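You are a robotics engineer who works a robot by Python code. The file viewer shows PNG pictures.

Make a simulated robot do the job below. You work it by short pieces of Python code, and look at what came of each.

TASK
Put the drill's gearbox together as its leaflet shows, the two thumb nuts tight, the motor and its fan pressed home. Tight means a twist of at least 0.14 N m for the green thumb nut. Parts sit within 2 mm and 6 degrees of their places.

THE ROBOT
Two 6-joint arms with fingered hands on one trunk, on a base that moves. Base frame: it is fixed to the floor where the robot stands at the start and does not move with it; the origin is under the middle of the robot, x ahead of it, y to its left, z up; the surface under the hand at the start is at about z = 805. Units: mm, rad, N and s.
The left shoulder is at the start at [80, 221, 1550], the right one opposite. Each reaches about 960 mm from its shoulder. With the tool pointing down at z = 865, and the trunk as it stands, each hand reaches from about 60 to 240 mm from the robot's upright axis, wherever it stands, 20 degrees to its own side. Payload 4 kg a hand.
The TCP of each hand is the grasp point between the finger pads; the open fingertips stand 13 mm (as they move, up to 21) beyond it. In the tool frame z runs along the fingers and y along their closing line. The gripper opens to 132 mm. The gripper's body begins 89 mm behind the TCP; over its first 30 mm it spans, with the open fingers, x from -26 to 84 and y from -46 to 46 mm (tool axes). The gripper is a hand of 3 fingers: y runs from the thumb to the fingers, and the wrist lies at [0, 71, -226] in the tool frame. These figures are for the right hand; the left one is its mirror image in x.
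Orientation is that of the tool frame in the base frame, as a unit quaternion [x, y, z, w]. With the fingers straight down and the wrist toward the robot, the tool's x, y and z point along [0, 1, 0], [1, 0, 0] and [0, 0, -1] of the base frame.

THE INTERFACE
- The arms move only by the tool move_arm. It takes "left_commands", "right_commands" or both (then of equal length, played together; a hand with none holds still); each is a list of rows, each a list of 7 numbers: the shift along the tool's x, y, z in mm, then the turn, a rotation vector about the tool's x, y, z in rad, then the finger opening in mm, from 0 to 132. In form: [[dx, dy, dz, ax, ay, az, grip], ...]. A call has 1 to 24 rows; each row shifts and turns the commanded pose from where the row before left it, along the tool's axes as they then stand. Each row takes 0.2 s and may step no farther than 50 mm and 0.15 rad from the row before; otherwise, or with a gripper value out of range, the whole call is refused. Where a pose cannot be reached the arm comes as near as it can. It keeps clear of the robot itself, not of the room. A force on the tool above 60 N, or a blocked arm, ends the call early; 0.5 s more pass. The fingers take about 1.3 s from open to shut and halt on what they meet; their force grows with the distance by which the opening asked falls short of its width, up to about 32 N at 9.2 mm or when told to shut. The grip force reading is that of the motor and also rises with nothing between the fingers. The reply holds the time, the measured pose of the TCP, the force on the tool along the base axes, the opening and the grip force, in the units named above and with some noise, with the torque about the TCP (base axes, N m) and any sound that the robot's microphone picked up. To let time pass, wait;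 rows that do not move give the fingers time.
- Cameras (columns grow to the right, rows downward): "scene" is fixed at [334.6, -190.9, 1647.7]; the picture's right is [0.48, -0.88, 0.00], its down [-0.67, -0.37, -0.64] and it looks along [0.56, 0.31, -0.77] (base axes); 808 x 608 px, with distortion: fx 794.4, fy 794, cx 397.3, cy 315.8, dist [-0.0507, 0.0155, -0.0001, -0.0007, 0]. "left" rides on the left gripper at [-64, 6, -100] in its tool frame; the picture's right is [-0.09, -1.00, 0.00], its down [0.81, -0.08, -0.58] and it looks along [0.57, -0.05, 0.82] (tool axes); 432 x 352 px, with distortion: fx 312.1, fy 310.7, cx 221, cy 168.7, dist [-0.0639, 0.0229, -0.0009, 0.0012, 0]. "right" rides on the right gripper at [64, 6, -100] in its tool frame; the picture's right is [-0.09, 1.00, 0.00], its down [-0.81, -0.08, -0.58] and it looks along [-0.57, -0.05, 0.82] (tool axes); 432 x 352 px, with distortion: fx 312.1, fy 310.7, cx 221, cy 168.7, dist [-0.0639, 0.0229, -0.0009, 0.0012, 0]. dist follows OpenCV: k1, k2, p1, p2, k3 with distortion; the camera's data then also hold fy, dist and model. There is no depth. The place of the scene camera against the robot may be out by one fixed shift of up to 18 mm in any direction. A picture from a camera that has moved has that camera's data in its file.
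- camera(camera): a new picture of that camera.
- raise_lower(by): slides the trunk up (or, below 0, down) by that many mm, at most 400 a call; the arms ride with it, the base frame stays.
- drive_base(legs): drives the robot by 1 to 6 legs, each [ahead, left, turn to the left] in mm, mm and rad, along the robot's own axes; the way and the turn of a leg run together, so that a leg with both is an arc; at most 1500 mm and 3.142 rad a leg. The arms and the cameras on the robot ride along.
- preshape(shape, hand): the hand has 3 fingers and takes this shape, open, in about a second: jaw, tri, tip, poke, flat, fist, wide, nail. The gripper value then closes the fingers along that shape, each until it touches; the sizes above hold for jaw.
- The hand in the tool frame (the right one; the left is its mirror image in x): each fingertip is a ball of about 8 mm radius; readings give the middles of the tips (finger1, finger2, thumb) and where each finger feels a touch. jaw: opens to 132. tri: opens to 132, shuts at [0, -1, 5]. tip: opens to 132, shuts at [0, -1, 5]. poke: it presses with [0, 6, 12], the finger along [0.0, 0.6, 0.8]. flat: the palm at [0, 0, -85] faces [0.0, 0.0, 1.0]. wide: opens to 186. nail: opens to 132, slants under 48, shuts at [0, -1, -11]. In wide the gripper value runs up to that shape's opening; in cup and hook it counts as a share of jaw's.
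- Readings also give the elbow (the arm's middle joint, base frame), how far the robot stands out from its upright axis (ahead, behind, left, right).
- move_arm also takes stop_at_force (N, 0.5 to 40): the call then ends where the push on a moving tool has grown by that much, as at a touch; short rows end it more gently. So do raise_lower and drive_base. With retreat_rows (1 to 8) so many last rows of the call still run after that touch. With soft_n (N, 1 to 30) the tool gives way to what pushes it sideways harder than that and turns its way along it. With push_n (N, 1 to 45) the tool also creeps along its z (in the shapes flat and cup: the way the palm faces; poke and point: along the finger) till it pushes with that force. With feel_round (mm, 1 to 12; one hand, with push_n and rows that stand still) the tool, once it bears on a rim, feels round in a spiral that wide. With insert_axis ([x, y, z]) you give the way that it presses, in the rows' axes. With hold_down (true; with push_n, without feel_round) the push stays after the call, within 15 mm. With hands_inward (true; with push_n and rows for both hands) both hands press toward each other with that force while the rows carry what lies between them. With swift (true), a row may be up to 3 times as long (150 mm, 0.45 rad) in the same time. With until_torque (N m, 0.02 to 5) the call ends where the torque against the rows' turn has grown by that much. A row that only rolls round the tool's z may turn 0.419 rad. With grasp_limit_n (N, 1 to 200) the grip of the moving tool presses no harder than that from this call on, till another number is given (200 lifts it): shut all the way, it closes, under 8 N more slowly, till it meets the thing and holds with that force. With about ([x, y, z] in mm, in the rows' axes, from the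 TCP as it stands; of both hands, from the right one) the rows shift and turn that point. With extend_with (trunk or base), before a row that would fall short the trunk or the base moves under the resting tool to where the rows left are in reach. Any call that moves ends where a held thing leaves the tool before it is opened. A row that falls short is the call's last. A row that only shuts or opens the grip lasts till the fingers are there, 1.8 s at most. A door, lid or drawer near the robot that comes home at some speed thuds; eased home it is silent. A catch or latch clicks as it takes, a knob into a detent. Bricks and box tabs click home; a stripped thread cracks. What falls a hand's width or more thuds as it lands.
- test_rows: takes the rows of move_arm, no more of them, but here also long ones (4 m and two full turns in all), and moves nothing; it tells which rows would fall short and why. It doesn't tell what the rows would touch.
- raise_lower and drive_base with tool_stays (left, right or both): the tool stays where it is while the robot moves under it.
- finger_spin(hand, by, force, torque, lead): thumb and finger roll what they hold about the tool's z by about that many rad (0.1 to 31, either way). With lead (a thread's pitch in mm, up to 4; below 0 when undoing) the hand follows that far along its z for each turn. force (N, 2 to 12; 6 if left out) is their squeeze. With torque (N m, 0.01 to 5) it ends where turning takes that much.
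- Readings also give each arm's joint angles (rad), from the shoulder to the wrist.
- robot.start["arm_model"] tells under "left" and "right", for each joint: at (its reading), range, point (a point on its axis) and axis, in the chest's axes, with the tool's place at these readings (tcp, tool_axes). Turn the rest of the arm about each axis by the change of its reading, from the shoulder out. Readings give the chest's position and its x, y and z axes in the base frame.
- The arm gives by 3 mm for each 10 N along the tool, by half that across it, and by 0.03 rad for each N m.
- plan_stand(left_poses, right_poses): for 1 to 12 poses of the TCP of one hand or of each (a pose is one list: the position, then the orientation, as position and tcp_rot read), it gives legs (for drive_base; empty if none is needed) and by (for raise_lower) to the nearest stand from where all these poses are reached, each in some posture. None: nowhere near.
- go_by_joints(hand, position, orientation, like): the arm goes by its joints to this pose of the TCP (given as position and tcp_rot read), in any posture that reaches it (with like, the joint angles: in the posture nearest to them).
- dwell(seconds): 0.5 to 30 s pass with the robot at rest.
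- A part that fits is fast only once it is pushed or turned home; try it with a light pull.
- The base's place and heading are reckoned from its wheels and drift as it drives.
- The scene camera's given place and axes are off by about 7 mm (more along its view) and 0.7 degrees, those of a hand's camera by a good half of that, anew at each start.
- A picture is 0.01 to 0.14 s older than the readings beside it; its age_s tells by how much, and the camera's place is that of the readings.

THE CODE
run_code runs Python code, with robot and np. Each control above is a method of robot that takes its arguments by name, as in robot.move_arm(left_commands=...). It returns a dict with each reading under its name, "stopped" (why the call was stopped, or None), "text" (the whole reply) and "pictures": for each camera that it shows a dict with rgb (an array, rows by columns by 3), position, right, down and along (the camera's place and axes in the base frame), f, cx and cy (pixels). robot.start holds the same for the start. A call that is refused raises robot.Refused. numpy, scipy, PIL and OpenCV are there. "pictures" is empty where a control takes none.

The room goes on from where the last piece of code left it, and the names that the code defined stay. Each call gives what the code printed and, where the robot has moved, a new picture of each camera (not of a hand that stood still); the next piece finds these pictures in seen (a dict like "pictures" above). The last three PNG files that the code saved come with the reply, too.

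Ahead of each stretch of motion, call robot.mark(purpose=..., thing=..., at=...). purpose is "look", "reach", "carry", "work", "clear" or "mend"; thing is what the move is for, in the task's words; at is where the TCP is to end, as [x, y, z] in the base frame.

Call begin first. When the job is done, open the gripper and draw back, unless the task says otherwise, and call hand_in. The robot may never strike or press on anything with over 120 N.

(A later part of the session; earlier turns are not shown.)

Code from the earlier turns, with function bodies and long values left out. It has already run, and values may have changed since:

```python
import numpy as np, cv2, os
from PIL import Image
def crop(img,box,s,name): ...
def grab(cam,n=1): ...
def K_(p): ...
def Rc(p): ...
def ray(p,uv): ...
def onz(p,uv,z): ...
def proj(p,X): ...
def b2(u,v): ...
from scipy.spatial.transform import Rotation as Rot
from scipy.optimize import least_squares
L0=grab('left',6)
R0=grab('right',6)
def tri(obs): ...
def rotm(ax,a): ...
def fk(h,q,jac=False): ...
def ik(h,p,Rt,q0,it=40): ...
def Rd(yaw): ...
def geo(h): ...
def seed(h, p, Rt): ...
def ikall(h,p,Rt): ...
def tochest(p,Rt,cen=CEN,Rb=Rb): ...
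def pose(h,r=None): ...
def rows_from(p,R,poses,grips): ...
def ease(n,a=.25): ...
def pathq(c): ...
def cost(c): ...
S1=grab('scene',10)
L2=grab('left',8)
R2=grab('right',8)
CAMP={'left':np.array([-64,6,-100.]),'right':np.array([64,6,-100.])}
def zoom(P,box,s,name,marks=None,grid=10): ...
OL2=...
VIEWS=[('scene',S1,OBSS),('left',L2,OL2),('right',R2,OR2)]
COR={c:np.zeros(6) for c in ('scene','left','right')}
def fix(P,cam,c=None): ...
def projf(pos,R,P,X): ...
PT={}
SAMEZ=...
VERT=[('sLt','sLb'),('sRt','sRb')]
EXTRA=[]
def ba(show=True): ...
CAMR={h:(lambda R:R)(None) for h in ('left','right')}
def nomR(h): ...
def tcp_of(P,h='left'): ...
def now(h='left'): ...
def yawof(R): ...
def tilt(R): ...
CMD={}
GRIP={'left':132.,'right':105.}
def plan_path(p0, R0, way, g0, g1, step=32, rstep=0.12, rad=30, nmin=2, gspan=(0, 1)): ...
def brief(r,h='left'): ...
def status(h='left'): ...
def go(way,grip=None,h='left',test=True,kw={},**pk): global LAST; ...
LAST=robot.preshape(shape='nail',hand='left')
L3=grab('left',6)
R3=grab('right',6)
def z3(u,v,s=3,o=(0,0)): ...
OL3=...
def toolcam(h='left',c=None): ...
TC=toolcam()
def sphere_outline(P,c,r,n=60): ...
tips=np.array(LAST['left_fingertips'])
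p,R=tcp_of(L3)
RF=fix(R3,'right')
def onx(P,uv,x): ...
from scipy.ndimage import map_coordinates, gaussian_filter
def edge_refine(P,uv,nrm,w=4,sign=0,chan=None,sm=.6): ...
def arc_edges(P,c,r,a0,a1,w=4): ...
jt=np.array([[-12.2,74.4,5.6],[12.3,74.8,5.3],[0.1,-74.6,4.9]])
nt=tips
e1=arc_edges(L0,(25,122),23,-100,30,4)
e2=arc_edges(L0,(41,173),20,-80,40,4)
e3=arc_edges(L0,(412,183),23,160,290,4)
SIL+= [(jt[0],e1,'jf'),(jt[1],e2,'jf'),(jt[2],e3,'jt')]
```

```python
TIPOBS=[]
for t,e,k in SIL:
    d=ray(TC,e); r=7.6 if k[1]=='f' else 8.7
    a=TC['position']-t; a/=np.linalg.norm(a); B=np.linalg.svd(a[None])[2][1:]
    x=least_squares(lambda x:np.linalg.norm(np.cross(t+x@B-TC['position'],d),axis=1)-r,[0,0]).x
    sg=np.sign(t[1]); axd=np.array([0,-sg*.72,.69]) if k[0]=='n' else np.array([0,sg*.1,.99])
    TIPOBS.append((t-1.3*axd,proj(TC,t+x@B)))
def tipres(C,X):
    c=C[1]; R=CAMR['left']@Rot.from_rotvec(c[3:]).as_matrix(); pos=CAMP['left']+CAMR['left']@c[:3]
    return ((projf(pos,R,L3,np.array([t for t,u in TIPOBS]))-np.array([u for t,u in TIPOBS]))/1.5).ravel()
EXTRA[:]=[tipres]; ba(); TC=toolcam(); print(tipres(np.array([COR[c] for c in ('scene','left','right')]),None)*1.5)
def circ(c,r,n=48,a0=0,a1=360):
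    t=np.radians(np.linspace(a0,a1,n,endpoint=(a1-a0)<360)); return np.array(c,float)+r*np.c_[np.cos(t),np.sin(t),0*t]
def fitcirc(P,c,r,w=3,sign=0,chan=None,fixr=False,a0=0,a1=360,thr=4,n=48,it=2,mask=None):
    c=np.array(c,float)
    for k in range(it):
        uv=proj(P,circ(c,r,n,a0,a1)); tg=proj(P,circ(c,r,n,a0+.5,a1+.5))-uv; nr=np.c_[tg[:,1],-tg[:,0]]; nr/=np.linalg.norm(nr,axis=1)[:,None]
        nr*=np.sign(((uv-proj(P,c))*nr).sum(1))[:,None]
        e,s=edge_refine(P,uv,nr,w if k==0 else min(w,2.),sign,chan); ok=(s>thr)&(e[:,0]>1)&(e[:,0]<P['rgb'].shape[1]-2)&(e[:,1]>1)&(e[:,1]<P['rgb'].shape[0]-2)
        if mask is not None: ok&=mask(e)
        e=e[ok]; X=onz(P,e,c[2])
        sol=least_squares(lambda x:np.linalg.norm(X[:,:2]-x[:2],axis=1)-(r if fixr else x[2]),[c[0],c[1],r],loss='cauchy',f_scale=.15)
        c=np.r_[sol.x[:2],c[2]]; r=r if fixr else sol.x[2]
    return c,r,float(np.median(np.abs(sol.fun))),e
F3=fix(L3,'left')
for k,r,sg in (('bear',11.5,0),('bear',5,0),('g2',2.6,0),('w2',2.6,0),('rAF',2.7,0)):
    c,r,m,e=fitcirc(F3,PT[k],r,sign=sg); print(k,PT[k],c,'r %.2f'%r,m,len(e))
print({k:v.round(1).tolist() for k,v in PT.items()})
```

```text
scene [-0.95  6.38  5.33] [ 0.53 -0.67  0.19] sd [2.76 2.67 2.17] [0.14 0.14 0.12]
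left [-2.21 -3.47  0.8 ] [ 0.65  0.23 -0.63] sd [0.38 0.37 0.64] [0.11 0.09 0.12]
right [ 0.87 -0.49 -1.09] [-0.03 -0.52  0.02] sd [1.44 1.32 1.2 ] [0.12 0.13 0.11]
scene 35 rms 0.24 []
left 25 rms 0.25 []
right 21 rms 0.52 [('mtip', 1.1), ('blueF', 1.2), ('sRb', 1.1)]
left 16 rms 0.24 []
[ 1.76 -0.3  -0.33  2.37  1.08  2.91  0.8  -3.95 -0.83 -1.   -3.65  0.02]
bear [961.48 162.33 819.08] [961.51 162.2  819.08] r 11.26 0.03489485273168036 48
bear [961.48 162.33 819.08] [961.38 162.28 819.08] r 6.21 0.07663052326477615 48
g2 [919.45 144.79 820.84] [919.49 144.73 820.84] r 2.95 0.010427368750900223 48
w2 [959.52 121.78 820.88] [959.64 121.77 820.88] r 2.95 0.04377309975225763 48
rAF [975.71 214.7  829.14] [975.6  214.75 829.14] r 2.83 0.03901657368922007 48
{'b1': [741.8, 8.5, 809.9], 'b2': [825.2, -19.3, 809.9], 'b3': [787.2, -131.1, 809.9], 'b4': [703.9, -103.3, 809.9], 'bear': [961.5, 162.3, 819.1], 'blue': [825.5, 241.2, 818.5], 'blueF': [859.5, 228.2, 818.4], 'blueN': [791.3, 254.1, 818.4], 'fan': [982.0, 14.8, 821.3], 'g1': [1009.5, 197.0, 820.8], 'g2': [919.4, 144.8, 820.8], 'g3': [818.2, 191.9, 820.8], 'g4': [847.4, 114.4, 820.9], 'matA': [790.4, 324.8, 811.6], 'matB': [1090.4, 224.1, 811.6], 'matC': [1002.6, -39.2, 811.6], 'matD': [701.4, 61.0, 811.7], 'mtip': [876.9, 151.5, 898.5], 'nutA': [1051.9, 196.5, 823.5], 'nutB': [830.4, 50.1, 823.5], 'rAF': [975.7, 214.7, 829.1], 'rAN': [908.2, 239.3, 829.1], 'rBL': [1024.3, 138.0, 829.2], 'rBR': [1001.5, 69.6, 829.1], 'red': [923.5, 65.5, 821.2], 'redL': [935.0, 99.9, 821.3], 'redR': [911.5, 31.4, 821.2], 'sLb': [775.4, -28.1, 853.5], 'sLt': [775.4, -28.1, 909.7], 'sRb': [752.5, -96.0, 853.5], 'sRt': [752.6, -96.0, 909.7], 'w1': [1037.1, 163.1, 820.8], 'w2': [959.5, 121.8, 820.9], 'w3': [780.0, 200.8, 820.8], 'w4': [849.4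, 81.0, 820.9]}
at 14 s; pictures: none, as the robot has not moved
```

```python
ZM=811.6
def obstacles(skip=()):
    O=[]
    def add(k,c,r,zt):
        if k not in skip and k not in GONE: O.append((k,np.array(c[:2]),r,zt))
    for k in ('g1','g2','g3','g4','w1','w2','w3','w4'): add(k,PT[k],8.2,ZM+9.3)
    for k in ('nutA','nutB'): add(k,PT[k],9,ZM+12)
    add('bear',PT['bear'],11.5,ZM+7.5); add('motor',PT['mtip'],18,ZM+80); add('fan',PT['fan'],16,ZM+11)
    add('silver',PT['silver'],18,ZM+45); add('dark',PT['dark'],18,ZM+25)
    for k,a,b,h in (('ringA','rAN','rAF',17.6),('ringB','rBL','rBR',17.6),('red','redL','redR',9.7),('blue','blueN','blueF',7)):
        m=(PT[a]+PT[b])/2
        for t in np.linspace(-1,1,9): add(k,m+t*(PT[a]-m),25.5-abs(t)*18.5,ZM+h)
    return O
GONE=set()
F2=fix(L2,'left'); SF=fix(S1,'scene')
PT['silver']=tri([(F2,(83.3,150.4)),(SF,b2(593,673))])[0]; PT['dark']=tri([(F2,(147.6,104.2)),(SF,b2(470,595))])[0]; print(PT['silver'],PT['dark'])
def hand_spheres(w,shape='nail'):
    S=[]
    for x,sg,r in ((-12,1,7.8),(12,1,7.8),(0,-1,8.7)):
        y0=w/2+7.3
        if shape=='nail': ch=[(y0,-9,r),(y0+(19 if sg>0 else 15),-25,r+2),(max(y0+25,48),-52,11),(35,-89,12)]
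        else: ch=[(y0+1,5,r),(y0+4,-18,r+2),(y0*.7+25,-48,11),(35,-89,12)]
        for a,b in zip(ch[:-1],ch[1:]):
            for t in np.linspace(0,1,7): v=np.array(a)*(1-t)+np.array(b)*t; S.append((x,sg*v[0],v[1],v[2]))
    S+=[(-64,6,-105,24),(-45,3,-110,12),(0,0,-115,46)]
    return np.array(S)
def clearance(p,yaw,w,O,shape='nail'):
    S=hand_spheres(w,shape); X=p+S[:,:3]@Rd(yaw).T; best=(99,'')
    for k,c,r,zt in O:
        dr=np.linalg.norm(X[:,:2]-c,axis=1)-r; dz=X[:,2]-zt
        d=np.where(dz>0,np.hypot(np.maximum(dr,0),dz),dr)-S[:,3]
        best=min(best,(round(float(d.min()),1),k))
    return best
def scan(k,w,z,shape='nail',c=None,yaws=range(-200,-95,8)):
    p=np.r_[(PT[k] if c is None else c)[:2],z]; O=obstacles((k,)); print(k,[(y,)+clearance(p,y,w,O,shape) for y in yaws])
scan('bear',30,ZM-.5)
```

```text
[780.29  78.68 857.01] [800.81 140.67 834.91]
bear [(-200, 3.7, 'g2'), (-192, 1.0, 'g2'), (-184, -0.5, 'g2'), (-176, -0.8, 'g2'), (-168, 0.1, 'g2'), (-160, 2.5, 'g2'), (-152, 1.5, 'g2'), (-144, -0.4, 'g2'), (-136, -0.9, 'g2'), (-128, -2.4, 'w2'), (-120, -3.6, 'w2'), (-112, -3.7, 'w2'), (-104, -2.6, 'w2'), (-96, -1.5, 'ringA')]
at 14 s; pictures: none, as the robot has not moved
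```

```python
S3=grab('scene',6); S3F=fix(S3,'scene'); p,R=tcp_of(L3); RF=fix(R3,'right')
HS=hand_spheres(44); X=p+HS[:,:3]@R.T
a=zoom(S3,(335,190,425,300),8,None,[proj(S3F,X)]); b=zoom(R3,(30,20,140,130),8,None,[proj(RF,X)])
Image.fromarray(np.hstack([a,b])).save('a.png')
```

```text
at 14 s; pictures: a.png
```

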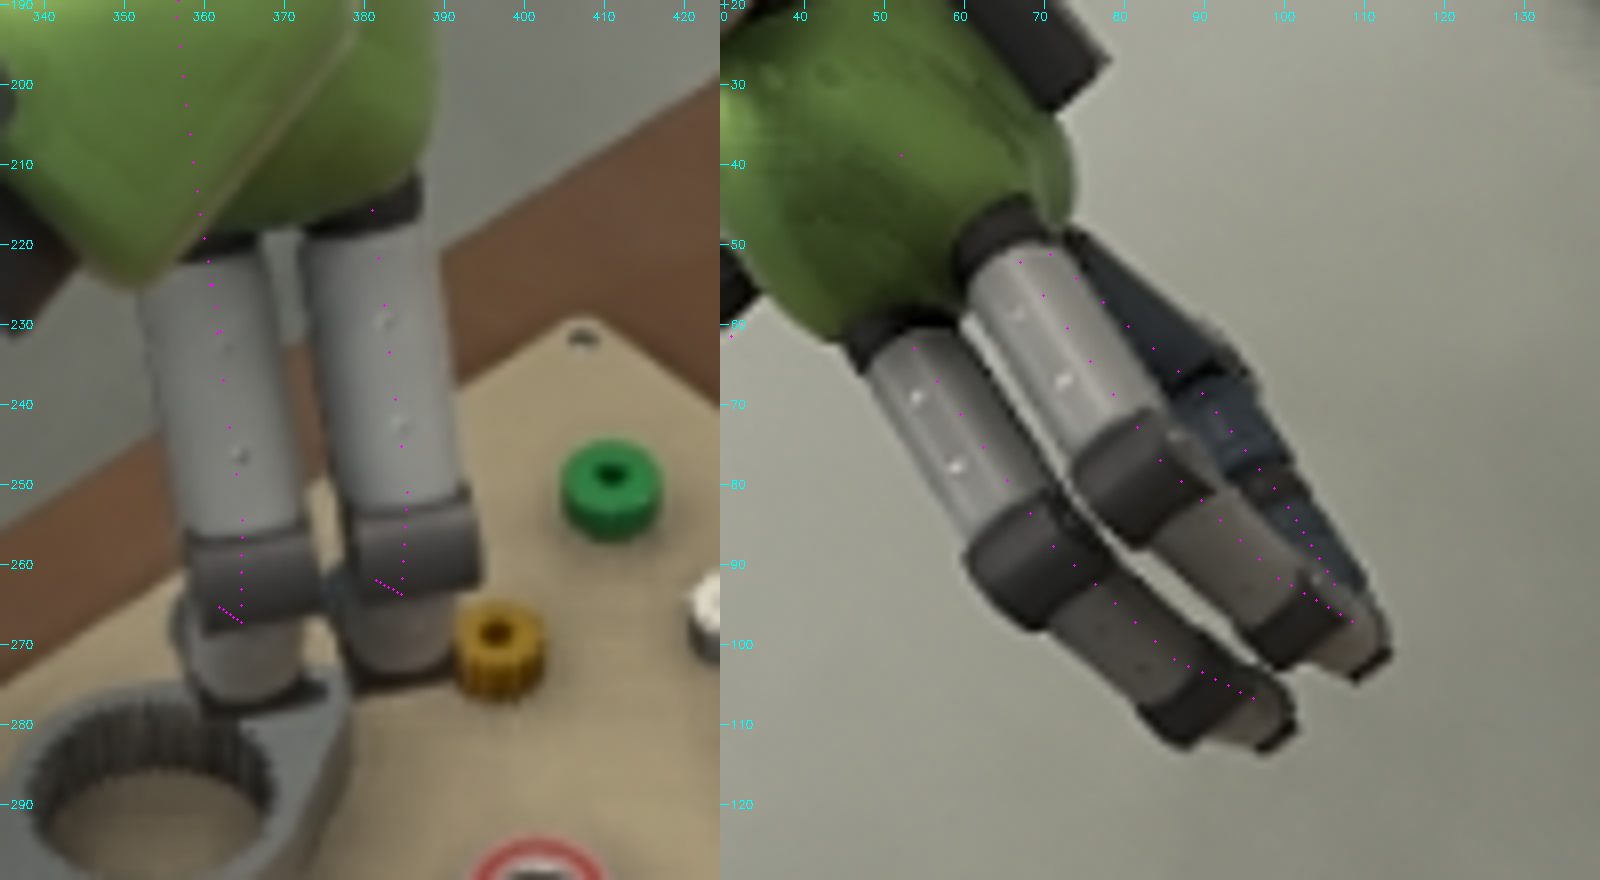

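```python
for nm,s,r in (('PIP1',(366.5,260.8),(69,89.5)),('PIP2',(386.5,257.2),(82.3,79.5)),('DIP1',(366.5,272),(88,106.5)),('DIP2',(386.5,269.5),(99.7,96.7))):
    X,e=tri([(S3F,s),(RF,r)]); print(nm,R.T@(X-p),np.array(e))
go([((958,164,880),-157),((961.5,162.3,848),-159)],grip=30)
L4=grab('left',6); F4=fix(L4,'left')
zoom(L4,(0,0,432,352),3,'a.png',[proj(F4,PT[k]) for k in PT],grid=20);
```

```text
PIP1 [-12.35  65.17 -52.63] [0.14 0.14]
PIP2 [ 10.6   64.66 -52.16] [0.46 0.46]
DIP1 [-12.07  52.66 -20.03] [1.55 1.55]
DIP2 [ 11.1   55.3  -21.13] [1.77 1.77]
t 15.3 stop: None | F [0.0, -0.1, 0.4] T [-0.01, -0.01, -0.01] w 29.1 ff 0.0
   left_fingertips: [[-11.8, 23.0, -11.0], [11.9, 23.1, -10.7], [0.6, -24.2, -12.2]]
tcp [960.59 161.31 847.64] yaw -158.72 tilt [-0.19 -0.13] | cmd [961.5 162.3 848. ] -159.00
at 15 s; pictures: scene, left, a.png
```

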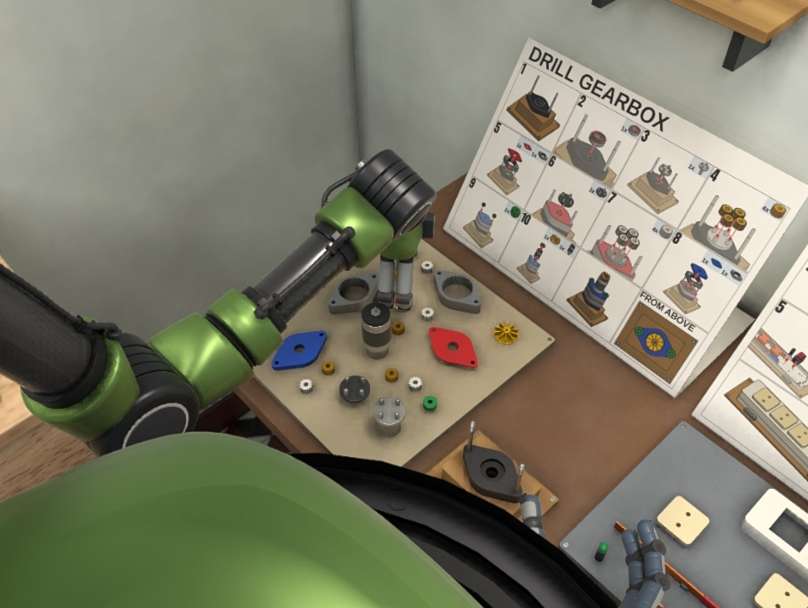

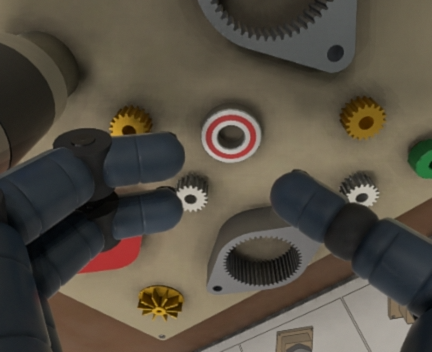

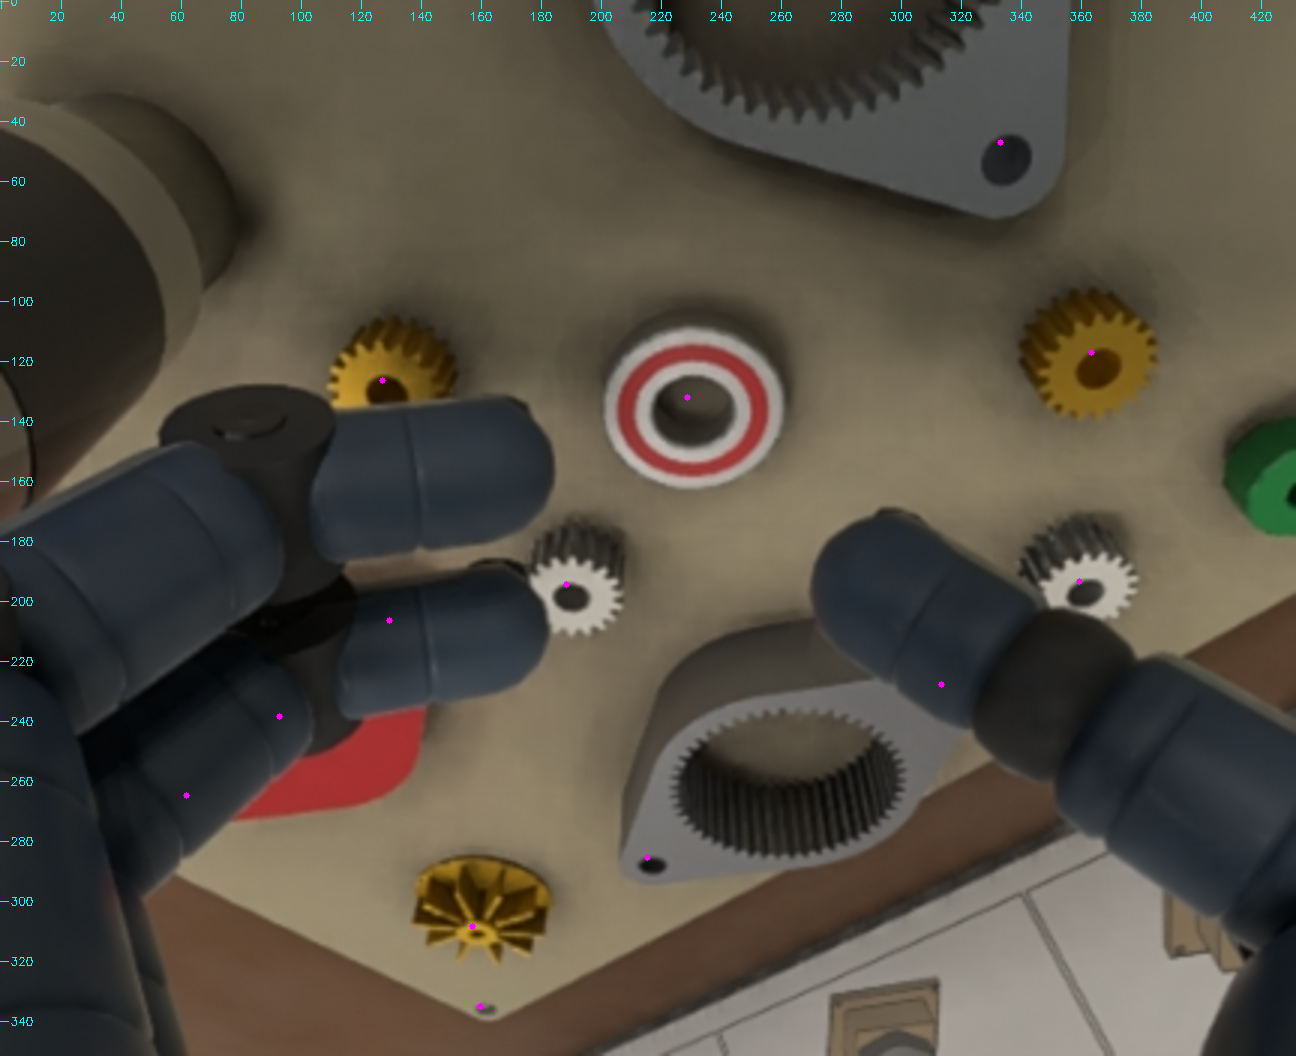

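```python
S4=grab('scene',6); R4=grab('right',6)
Image.fromarray(np.hstack([zoom(S3,(350,270,420,370),7,None),zoom(S4,(350,270,420,370),7,None)])).save('a.png')
Image.fromarray(np.hstack([zoom(R3,(100,70,200,190),6,None),zoom(R4,(100,70,200,190),6,None)])).save('b.png')
for i in range(5):
    r=robot.dwell(seconds=.5); p,R=now(); print(r['left_position'],'%.2f'%yawof(pose('left',r)[1]),p,'%.2f'%yawof(R),tilt(R),r['left_contact_force'],r['left_joint angles'],r['chest position'])
```

```text
[961.3, 163.5, 846.2] -158.65 [960.64 161.29 847.49] -158.69 [-0.12 -0.15] [0.4, 0.3, -0.2] [0.012, 0.192, 0.0, 1.592, -0.424, -1.229, -2.459] [322.9, 73.7, 1400.2]
[961.2, 163.5, 846.3] -158.65 [960.54 161.29 847.59] -158.69 [-0.12 -0.15] [0.1, 0.7, -0.5] [0.012, 0.192, 0.0, 1.592, -0.424, -1.229, -2.459] [322.9, 73.7, 1400.2]
[961.2, 163.5, 846.3] -158.65 [960.64 161.29 847.59] -158.69 [-0.12 -0.15] [0.4, 0.4, -0.1] [0.012, 0.192, 0.0, 1.592, -0.424, -1.229, -2.459] [322.9, 73.7, 1400.2]
[961.2, 163.5, 846.3] -158.65 [960.64 161.3  847.59] -158.69 [-0.12 -0.15] [0.0, 0.0, 0.4] [0.012, 0.192, 0.0, 1.592, -0.424, -1.229, -2.459] [322.9, 73.7, 1400.2]
[961.2, 163.5, 846.3] -158.65 [960.64 161.3  847.59] -158.69 [-0.12 -0.15] [-0.8, -1.1, 0.3] [0.012, 0.192, 0.0, 1.592, -0.424, -1.229, -2.459] [322.9, 73.7, 1400.2]
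at 18 s; pictures: scene, a.png, b.png
```

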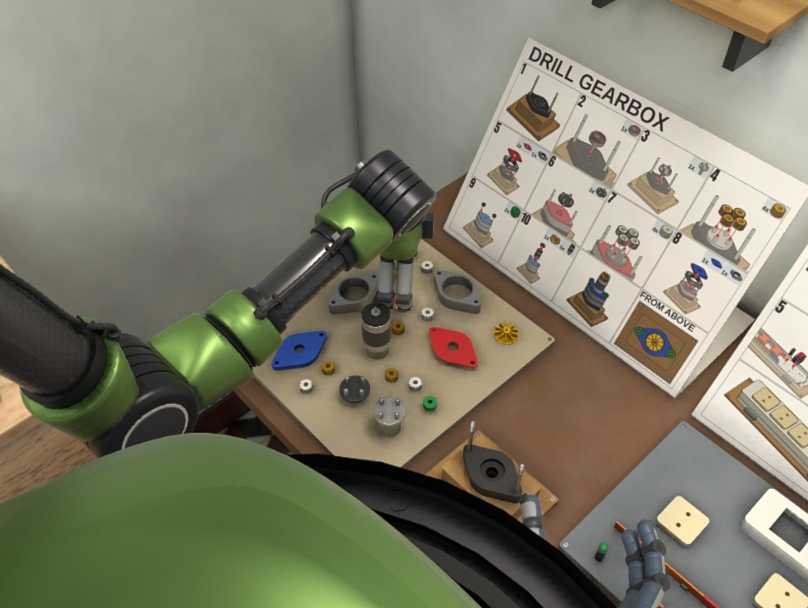

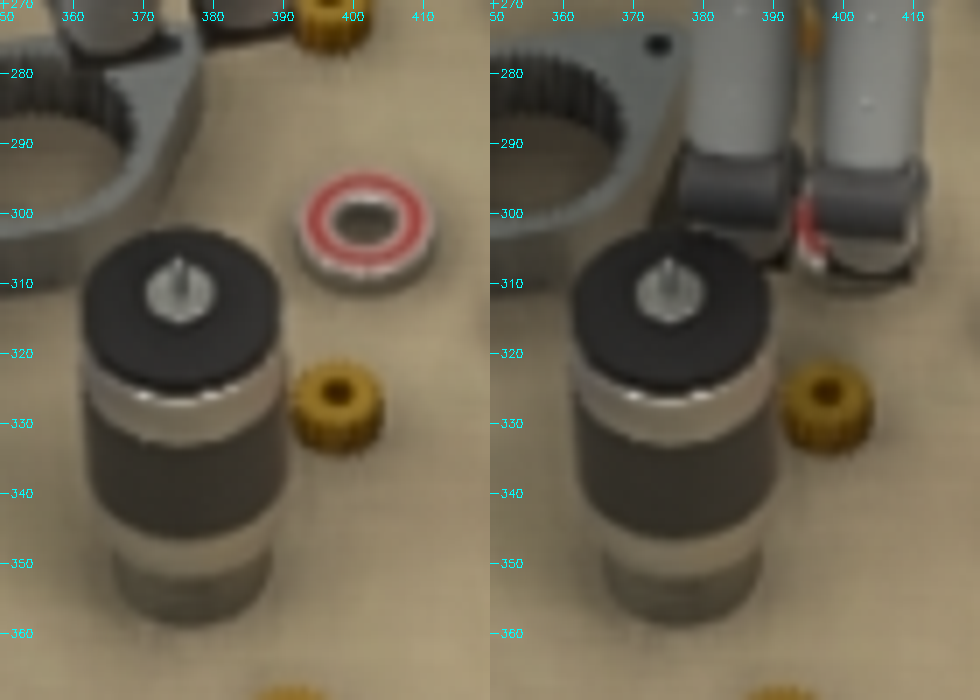

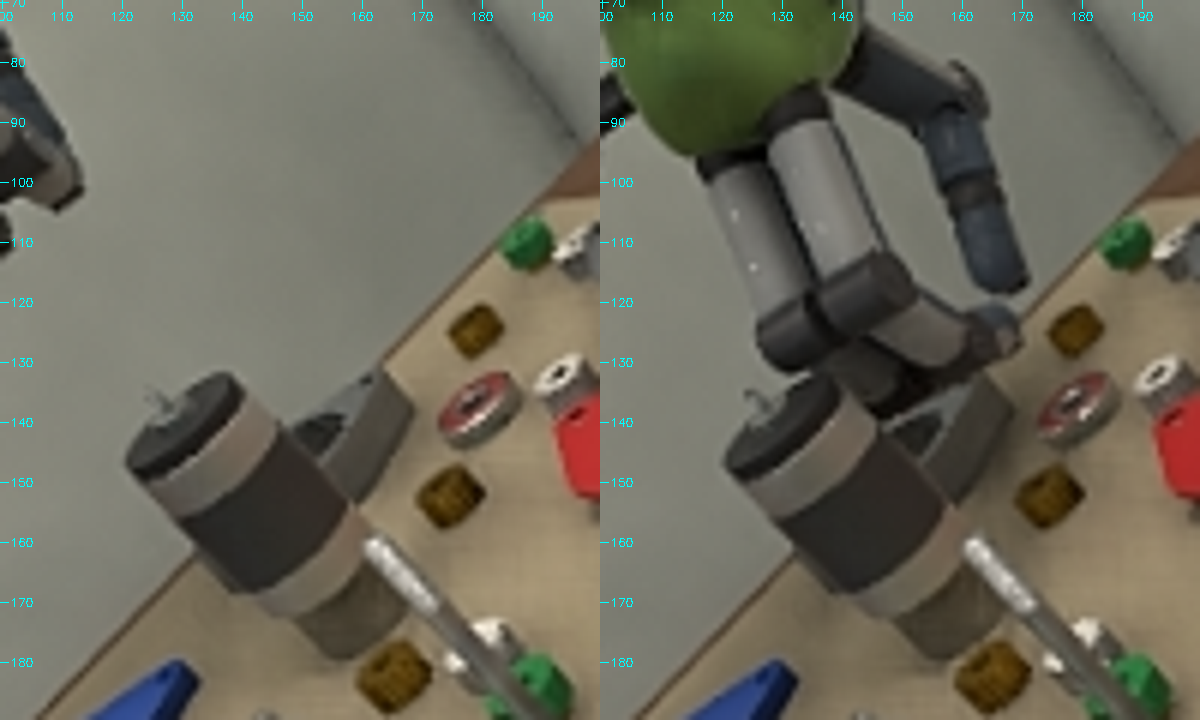

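```python
RD4=r
robot.mark(purpose='mend',thing='bearing',at=[970,166,915])
go([((965,164,865),-159),((970,166,915),-159)],grip=30,rad=15)
RD5=LAST; L5=grab('left',6)
LAST=robot.preshape(shape='tip',hand='left'); brief(LAST); GRIP['left']=132
robot.mark(purpose='reach',thing='bearing',at=[961.5,162.3,826])
LAST=robot.move_arm(left_commands=[[0,0,0,0,0,0,30]]); GRIP['left']=30; brief(LAST); print(LAST['left_position'],LAST['left_tcp_rot']); status()
RD6=LAST; L6=grab('left',6); R6=grab('right',6); S6=grab('scene',6)
a=zoom(S6,(360,200,450,310),8,None); b=zoom(R6,(70,20,180,130),8,None)
Image.fromarray(np.hstack([a,b])).save('a.png')
F6=fix(L6,'left'); zoom(L6,(0,0,432,352),3,'b.png',[proj(F6,PT[k]) for k in PT],grid=20);
```

```text
t 19.2 stop: None | F [-0.1, 0.7, -0.1] T [0.01, -0.01, 0.0] w 28.9 ff 0.0
   left_fingertips: [[-11.8, 23.0, -11.0], [11.9, 23.1, -10.7], [0.6, -24.2, -12.2]]
tcp [971.61 166.69 913.6 ] yaw -158.64 tilt [-0.05 -0.22] | cmd [970. 166. 915.] -159.00
t 20.1 stop: None | F [0.4, 0.5, 0.0] T [0.0, 0.01, 0.02] w 129.0 ff 0.0
   left_fingertips: [[-11.8, 69.5, 5.3], [12.4, 70.2, 6.1], [-0.1, -74.4, 4.8]]
t 22.1 stop: None | F [-0.6, -0.3, -0.6] T [0.0, 0.03, 0.03] w 29.2 ff 0.0
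   left_mean force: [-0.01, 0.09, 0.06]
   left_fingertips: [[-11.5, 23.1, 5.8], [11.0, 23.7, 5.1], [1.0, -22.7, 4.3]]
[972.0, 165.6, 914.2] [0.826, -0.564, 0.0, 0.002]
tcp [971.69 166.62 913.47] yaw -158.64 tilt [-0.07 -0.21] | cmd [970. 166. 915.] -159.00
at 22 s; pictures: scene, left, a.png, b.png
```

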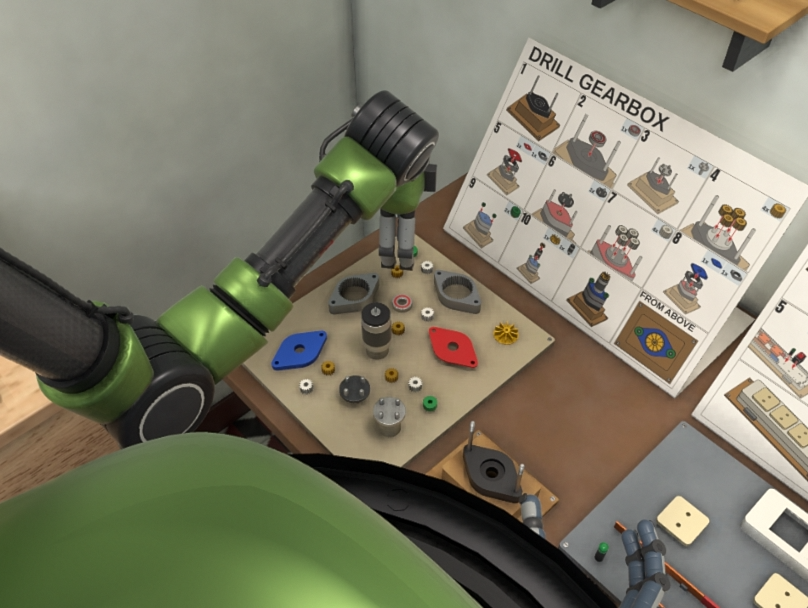

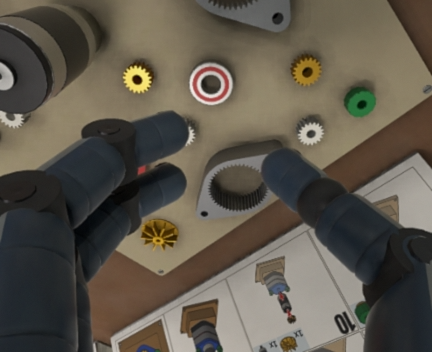

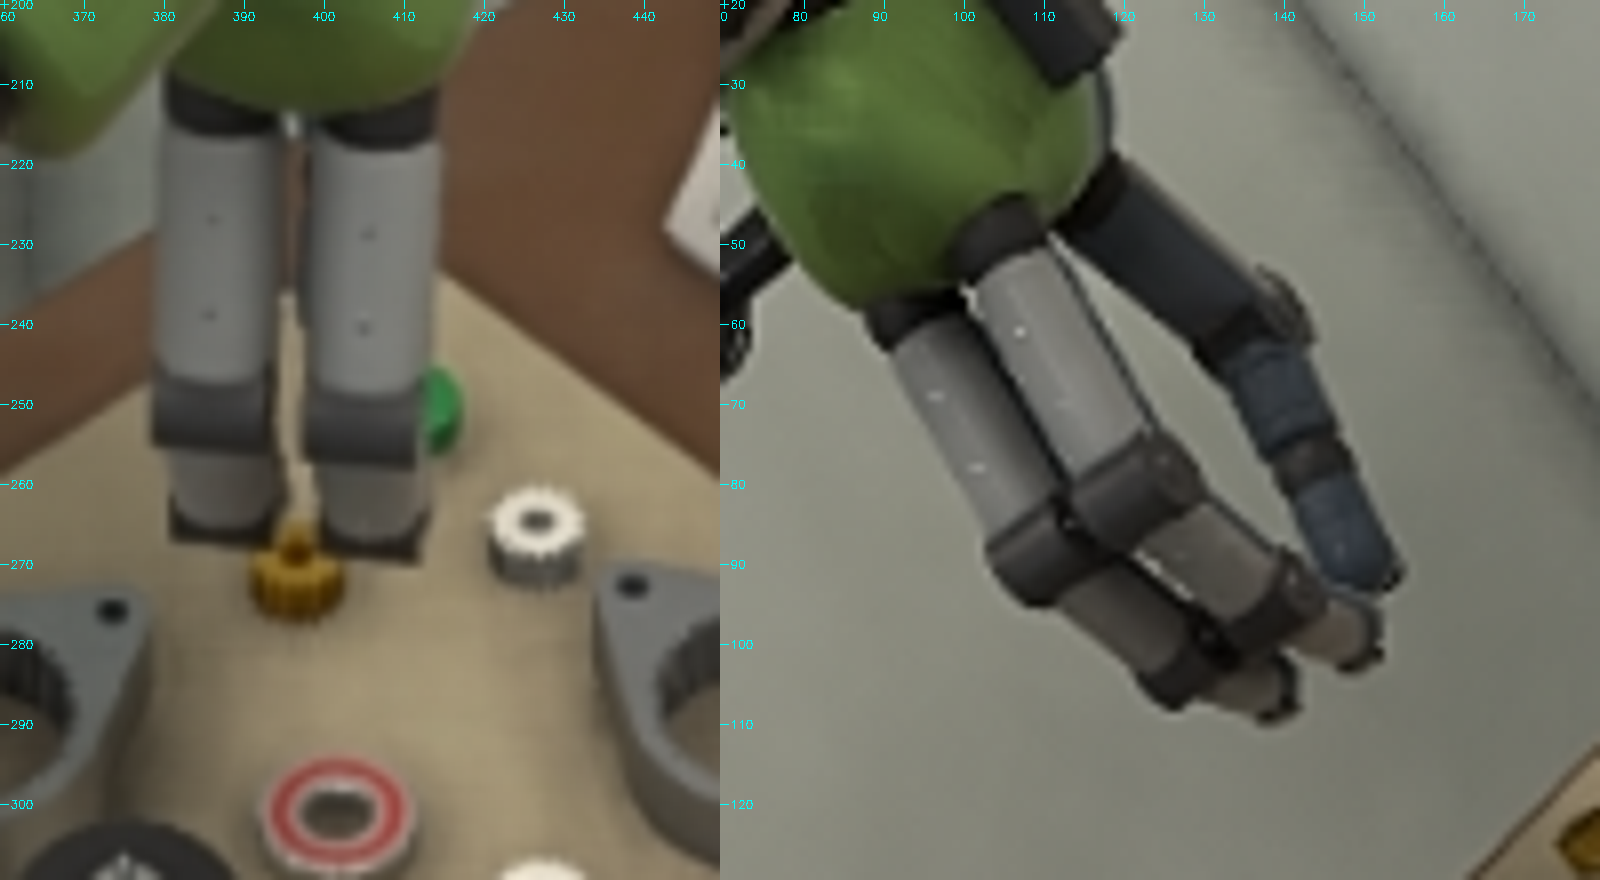

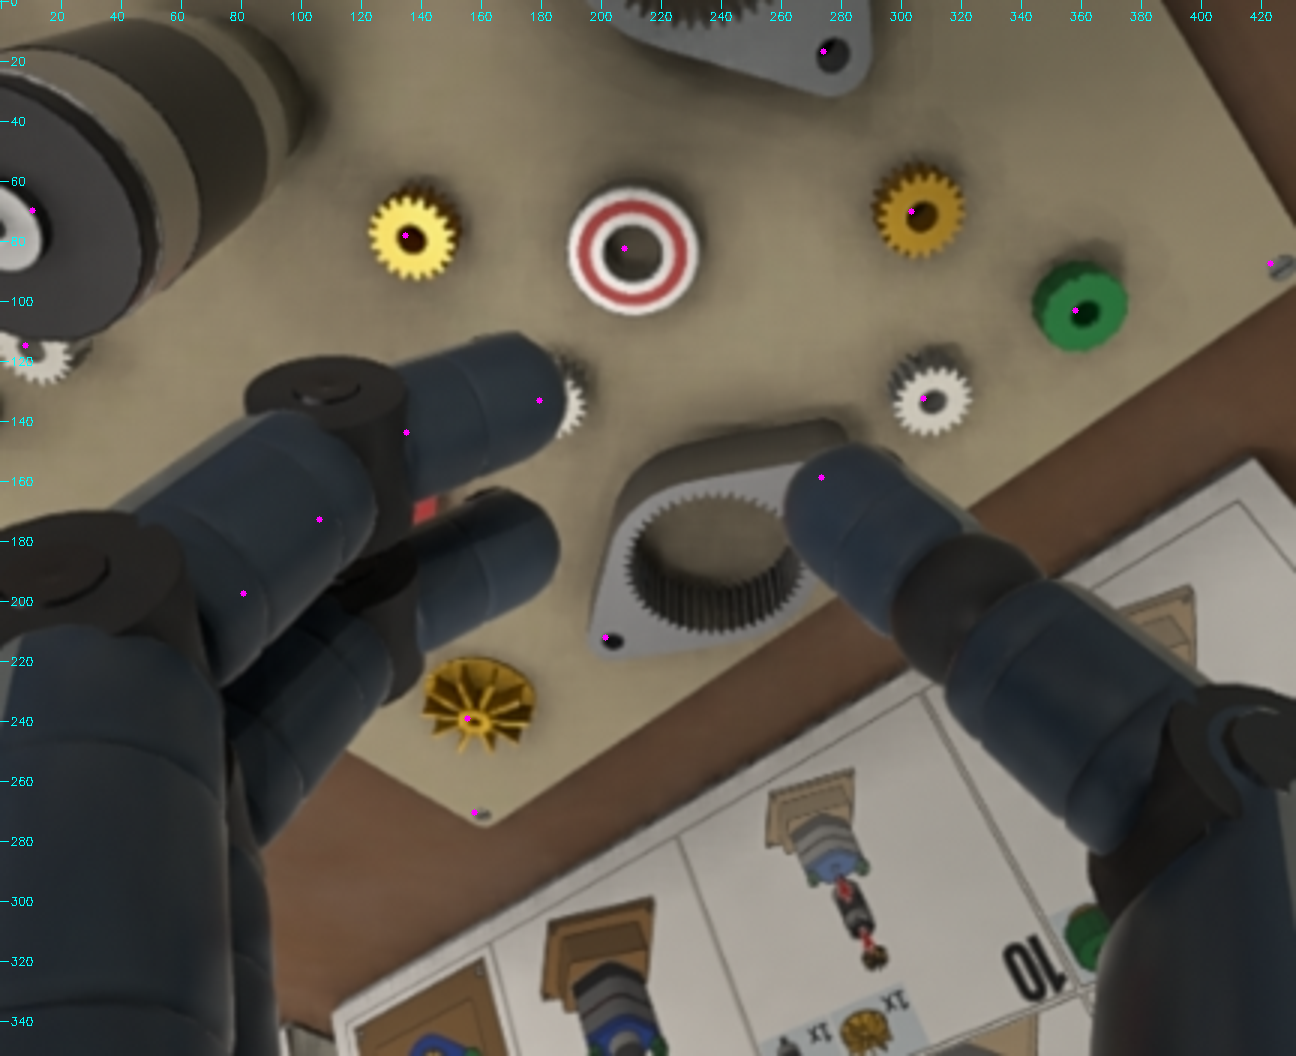

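```python
p,R=pose('left',RD6); S6F=fix(S6,'scene'); RF=fix(R6,'right')
for nm,s,r in (('PIP1',(386,251.3),(110.5,88)),('PIP2',(404.6,253.3),(121.3,81)),('DIP1',(387.5,263),(128.5,102.5)),('DIP2',(405.7,265),(138,95.3))):
    X,e=tri([(S6F,s),(RF,r)]); print(nm,R.T@(X-p),np.array(e))
print('DIP1',onx(TC,z3(326,390),-21.5),'PIP1',onx(TC,z3(55,572),-22.5),'thumb DIP',onx(TC,z3(965,605),0),'thumb PIP',onx(TC,z3(1275,735),-12))
RAD=dict(bear=11.3,g=2.95,w=2.95,r=2.83,n=2.5)
def refine_obs(P,o,cam='left'):
    F=fix(P,cam); out={}
    for k,uv in o.items():
        r=RAD['bear'] if k=='bear' else RAD.get(k[0]) if k not in('red','redL','redR') else None
        if r:
            c0=onz(F,uv,PT[k][2]); c,rr,m,e=fitcirc(F,c0,r,w=2.5); u2=proj(F,c)
            if np.linalg.norm(u2-uv)<1.2 and len(e)>30: uv=tuple(u2)
            else: print('kept',k,uv,u2)
        out[k]=uv
    return out
OL4={k:z3(*v) for k,v in dict(bear=(693,410),rAF=(1006,159),g1=(1098,368),w2=(571,597),w1=(1086,592),rBR=(652,865),fan=(477,934),matC=(484,1009)).items()}
OL6={k:z3(*v) for k,v in dict(bear=(633,252),rAF=(832,55),g1=(921,216),g2=(411,239),w1=(932,401),nutA=(1085,314),rBR=(613,641),fan=(474,720),matC=(481,814),matB=(1281,267)).items()}
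VIEWS[1]=('left',L2,refine_obs(L2,OL2)); VIEWS[3]=('left',L3,refine_obs(L3,OL3))
VIEWS+=[('left',L4,refine_obs(L4,OL4)),('left',L6,refine_obs(L6,OL6))]
L2['rd']=np.array([828.9,212.2,988.0]); L4['rd']=np.array([961.2,163.5,846.3]); L6['rd']=np.array(RD6['left_position'])
L2['cmd']=tcp_of(L2)[0]; L3['cmd']=np.array([915,185,945.]); L4['cmd']=np.array([961.5,162.3,848]); L6['cmd']=np.array([970,166,915.])
DV={}
def ba(show=True,sv=(1.2,.0015)):
    names=sorted({k for c,P,o in VIEWS for k in o}); ix={k:i for i,k in enumerate(names)}; nv=len(VIEWS)
    for k in names:
        if k not in PT:
            ob=[(fixv(P,c),o[k]) for c,P,o in VIEWS if k in o]
            PT[k]=tri(ob)[0] if len(ob)>1 else onz(*ob[0],812)
    cams=['scene','left','right']; sig={'scene':[20]*3+[.02]*3,'left':[2.5]*3+[.005]*3,'right':[2.5]*3+[.005]*3}
    pre=[(cams.index(c),P,Rc(P),P['position'],np.array([ix[k] for k in o]),np.array(list(o.values()))) for c,P,o in VIEWS]
    n0=18+6*nv
    def res(x,parts=False):
        C=x[:18].reshape(3,6); D=x[18:n0].reshape(-1,6); X=x[n0:].reshape(-1,3); out=[]
        RC=Rot.from_rotvec(C[:,3:]).as_matrix(); RD=Rot.from_rotvec(D[:,3:]).as_matrix()
        for j,(ci,P,R,pos,ii,uv) in enumerate(pre):
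            out.append(((projf(pos+R@C[ci,:3]+D[j,:3],RD[j]@R@RC[ci],P,X[ii])-uv)/.3).ravel())
        if parts: return out
        out.append((C/np.array([sig[c] for c in cams])).ravel()); out.append((D/np.array([sv[0]]*3+[sv[1]]*3)).ravel())
        for g in SAMEZ:
            z=X[[ix[k] for k in g if k in ix],2]
            if len(z): out.append((z-z.mean())/.1)
        for a,b in VERT: out.append((X[ix[a],:2]-X[ix[b],:2])/.2)
        for f in EXTRA: out.append(np.atleast_1d(f(C,lambda k:X[ix[k]])))
        return np.concatenate(out)
    x0=np.r_[np.concatenate([COR[c] for c in cams]),np.concatenate([P.get('dv',np.zeros(6)) for c,P,o in VIEWS]),np.concatenate([PT[k] for k in names])]
    s=least_squares(res,x0,loss='soft_l1',f_scale=2,x_scale='jac'); x=s.x
    for i,c in enumerate(cams): COR[c]=x[6*i:6*i+6]
    for j,(c,P,o) in enumerate(VIEWS): P['dv']=x[18+6*j:24+6*j]
    for k in names: PT[k]=x[n0+3*ix[k]:n0+3+3*ix[k]]
    sd=np.sqrt(np.diag(np.linalg.pinv(s.jac.T@s.jac)))
    if show:
        for i,c in enumerate(cams): print(c,COR[c][:3],np.degrees(COR[c][3:]),'sd',sd[6*i:6*i+3],np.degrees(sd[6*i+3:6*i+6]))
        for (c,P,o),r in zip(VIEWS,res(x,True)):
            e=np.linalg.norm(r.reshape(-1,2),axis=1)*.3; t=tcp_of(P,c)[0] if c!='scene' else 0
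            print(c,len(e),'rms %.2f'%np.sqrt((e**2).mean()),'dv',P['dv'][:3],np.degrees(P['dv'][3:]),'rd',P['rd']-t if 'rd' in P else '','cmd',P['cmd']-t if 'cmd' in P else '',[(k,round(float(v),1)) for k,v in zip(o,e) if v>.9])
def fixv(P,cam):
    Q=fix(P,cam); d=P.get('dv',np.zeros(6)); R=Rot.from_rotvec(d[3:]).as_matrix()@Rc(Q); Q['position']=Q['position']+d[:3]; Q['right'],Q['down'],Q['along']=R.T; return Q
ba(); print(PT['bear'],PT['matB'],PT['g2'],PT['sLt'],PT['sRt'])
```

```text
PIP1 [-12.22  55.83 -44.44] [0.48 0.48]
PIP2 [ 10.38  55.93 -43.84] [0.42 0.42]
DIP1 [-13.6   41.71  -9.24] [0.02 0.02]
DIP2 [  9.73  44.   -11.01] [0.06 0.06]
DIP1 [-21.5   37.1  -16.98] PIP1 [-22.5   46.52 -48.07] thumb DIP [  0.   -33.03 -15.02] thumb PIP [-12.   -49.09 -44.23]
kept bear (289.4, 177.4) [288.72 175.7 ]
scene [-7.7   3.6   3.92] [ 0.44 -0.21  0.51] sd [3.08 2.82 4.32] [0.15 0.17 0.17]
left [-1.7  -4.07  1.09] [ 0.24 -0.   -0.14] sd [0.44 0.35 0.63] [0.11 0.15 0.14]
right [-0.97  0.31 -1.7 ] [ 0.2  -0.19  0.25] sd [1.8  1.61 2.09] [0.14 0.15 0.14]
scene 35 rms 0.25 dv [-0.01  0.02 -0.02] [ 0. -0. -0.] rd  cmd  []
left 25 rms 0.20 dv [ 0.8   0.53 -0.42] [0.03 0.02 0.1 ] rd [ 2.2   0.48 -0.49] cmd [0. 0. 0.] []
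right 21 rms 0.48 dv [-0.35 -0.06  0.26] [ 0.03 -0.   -0.01] rd  cmd  [('blueF', 1.3), ('sRb', 1.1)]
left 16 rms 0.12 dv [ 0.58 -0.26  0.69] [ 0.01 -0.03  0.01] rd  cmd [-0.7   0.55  1.45] []
left 8 rms 0.15 dv [-0.28  0.46 -0.3 ] [ 0.    0.   -0.01] rd [ 0.61  2.19 -1.34] cmd [0.91 0.99 0.36] []
left 10 rms 0.13 dv [-0.71 -0.7  -0.18] [-0.02  0.   -0.05] rd [ 0.31 -1.02  0.73] cmd [-1.69 -0.62  1.53] []
[963.13 160.87 819.97] [1093.2   221.62  812.4 ] [920.79 143.86 821.74] [775.76 -27.46 910.29] [752.35 -95.38 910.31]
at 22 s; pictures: none, as the robot has not moved
```

```python
ZM=float(PT['matB'][2]); TC=toolcam()
def hand_spheres(w,shape='tip'):
    S=[]
    for x,sg,r in ((-12,1,7.8),(12,1,7.8),(0,-1,8.7)):
        y0=w/2+8.5; k=np.clip((w-30)/100,0,1)
        ch=[(y0,5,r),(y0+(17 if sg>0 else 12)*(1-k),-14-6*k,r+2),(54+22*k,-45,11.5),(32,-92,12)]
        for a,b in zip(ch[:-1],ch[1:]):
            for t in np.linspace(0,1,7): v=np.array(a)*(1-t)+np.array(b)*t; S.append((x,sg*v[0],v[1],v[2]))
    S+=[(-64,6,-105,24),(-45,3,-110,12),(0,0,-115,46)]
    return np.array(S)
def look(n=5,h='left'):
    P=grab(h,n); t=tcp_of(P,h)[0]; P['rd']=np.array(LAST[h+'_position'],float); P['cmd']=CMD[h][0].copy()
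    P['dv']=np.r_[(P['rd']-t)*.5,0,0,0]; P['tips']=np.array(LAST[h+'_fingertips']); return P
def vpose(P,h='left'):
    t,R=tcp_of(P,h); return t+P['dv'][:3],Rot.from_rotvec(P['dv'][3:]).as_matrix()@R
def ty(yaw): return Rd(yaw)[:,1]
def tx(yaw): return Rd(yaw)[:,0]
tgt=PT['bear']-2.5*ty(-142); print([(y,clearance(np.r_[(PT['bear']-2.5*ty(y))[:2],ZM+14],y,30,obstacles(('bear',)))) for y in range(-150,-130,4)])
robot.mark(purpose='reach',thing='bearing',at=[float(tgt[0]),float(tgt[1]),826])
go([((tgt[0]+1,tgt[1]+1,890),-143),((tgt[0],tgt[1],848),-142)],grip=30)
L7=look(); F=fixv(L7,'left'); c,r,m,e=fitcirc(F,PT['bear'],11.3,w=5); p,R=vpose(L7)
print('bear',c,r,m,'in tool',R.T@(c-p),'tcp',p)
zoom(L7,(0,0,432,352),3,'a.png',[proj(F,PT[k]) for k in PT]+[e],grid=20);
```

```text
[(-150, (3.7, 'g2')), (-146, (2.8, 'g2')), (-142, (2.3, 'g2')), (-138, (1.4, 'w2')), (-134, (0.2, 'w2'))]
t 23.7 stop: None | F [-0.6, 0.2, 0.1] T [0.0, 0.0, 0.01] w 29.1 ff 0.0
   left_fingertips: [[-11.5, 23.1, 5.8], [11.0, 23.7, 5.1], [0.3, -24.7, 3.5]]
tcp [966.32 162.63 847.19] yaw -141.80 tilt [0.13 0.01] | cmd [965.1  162.41 848.  ] -142.00
bear [964.29 160.96 819.97] 11.47457962422121 0.03646192386206781 in tool [ 0.15  2.01 26.43] tcp [965.71 162.32 846.4 ]
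at 24 s; pictures: scene, left, a.png
```

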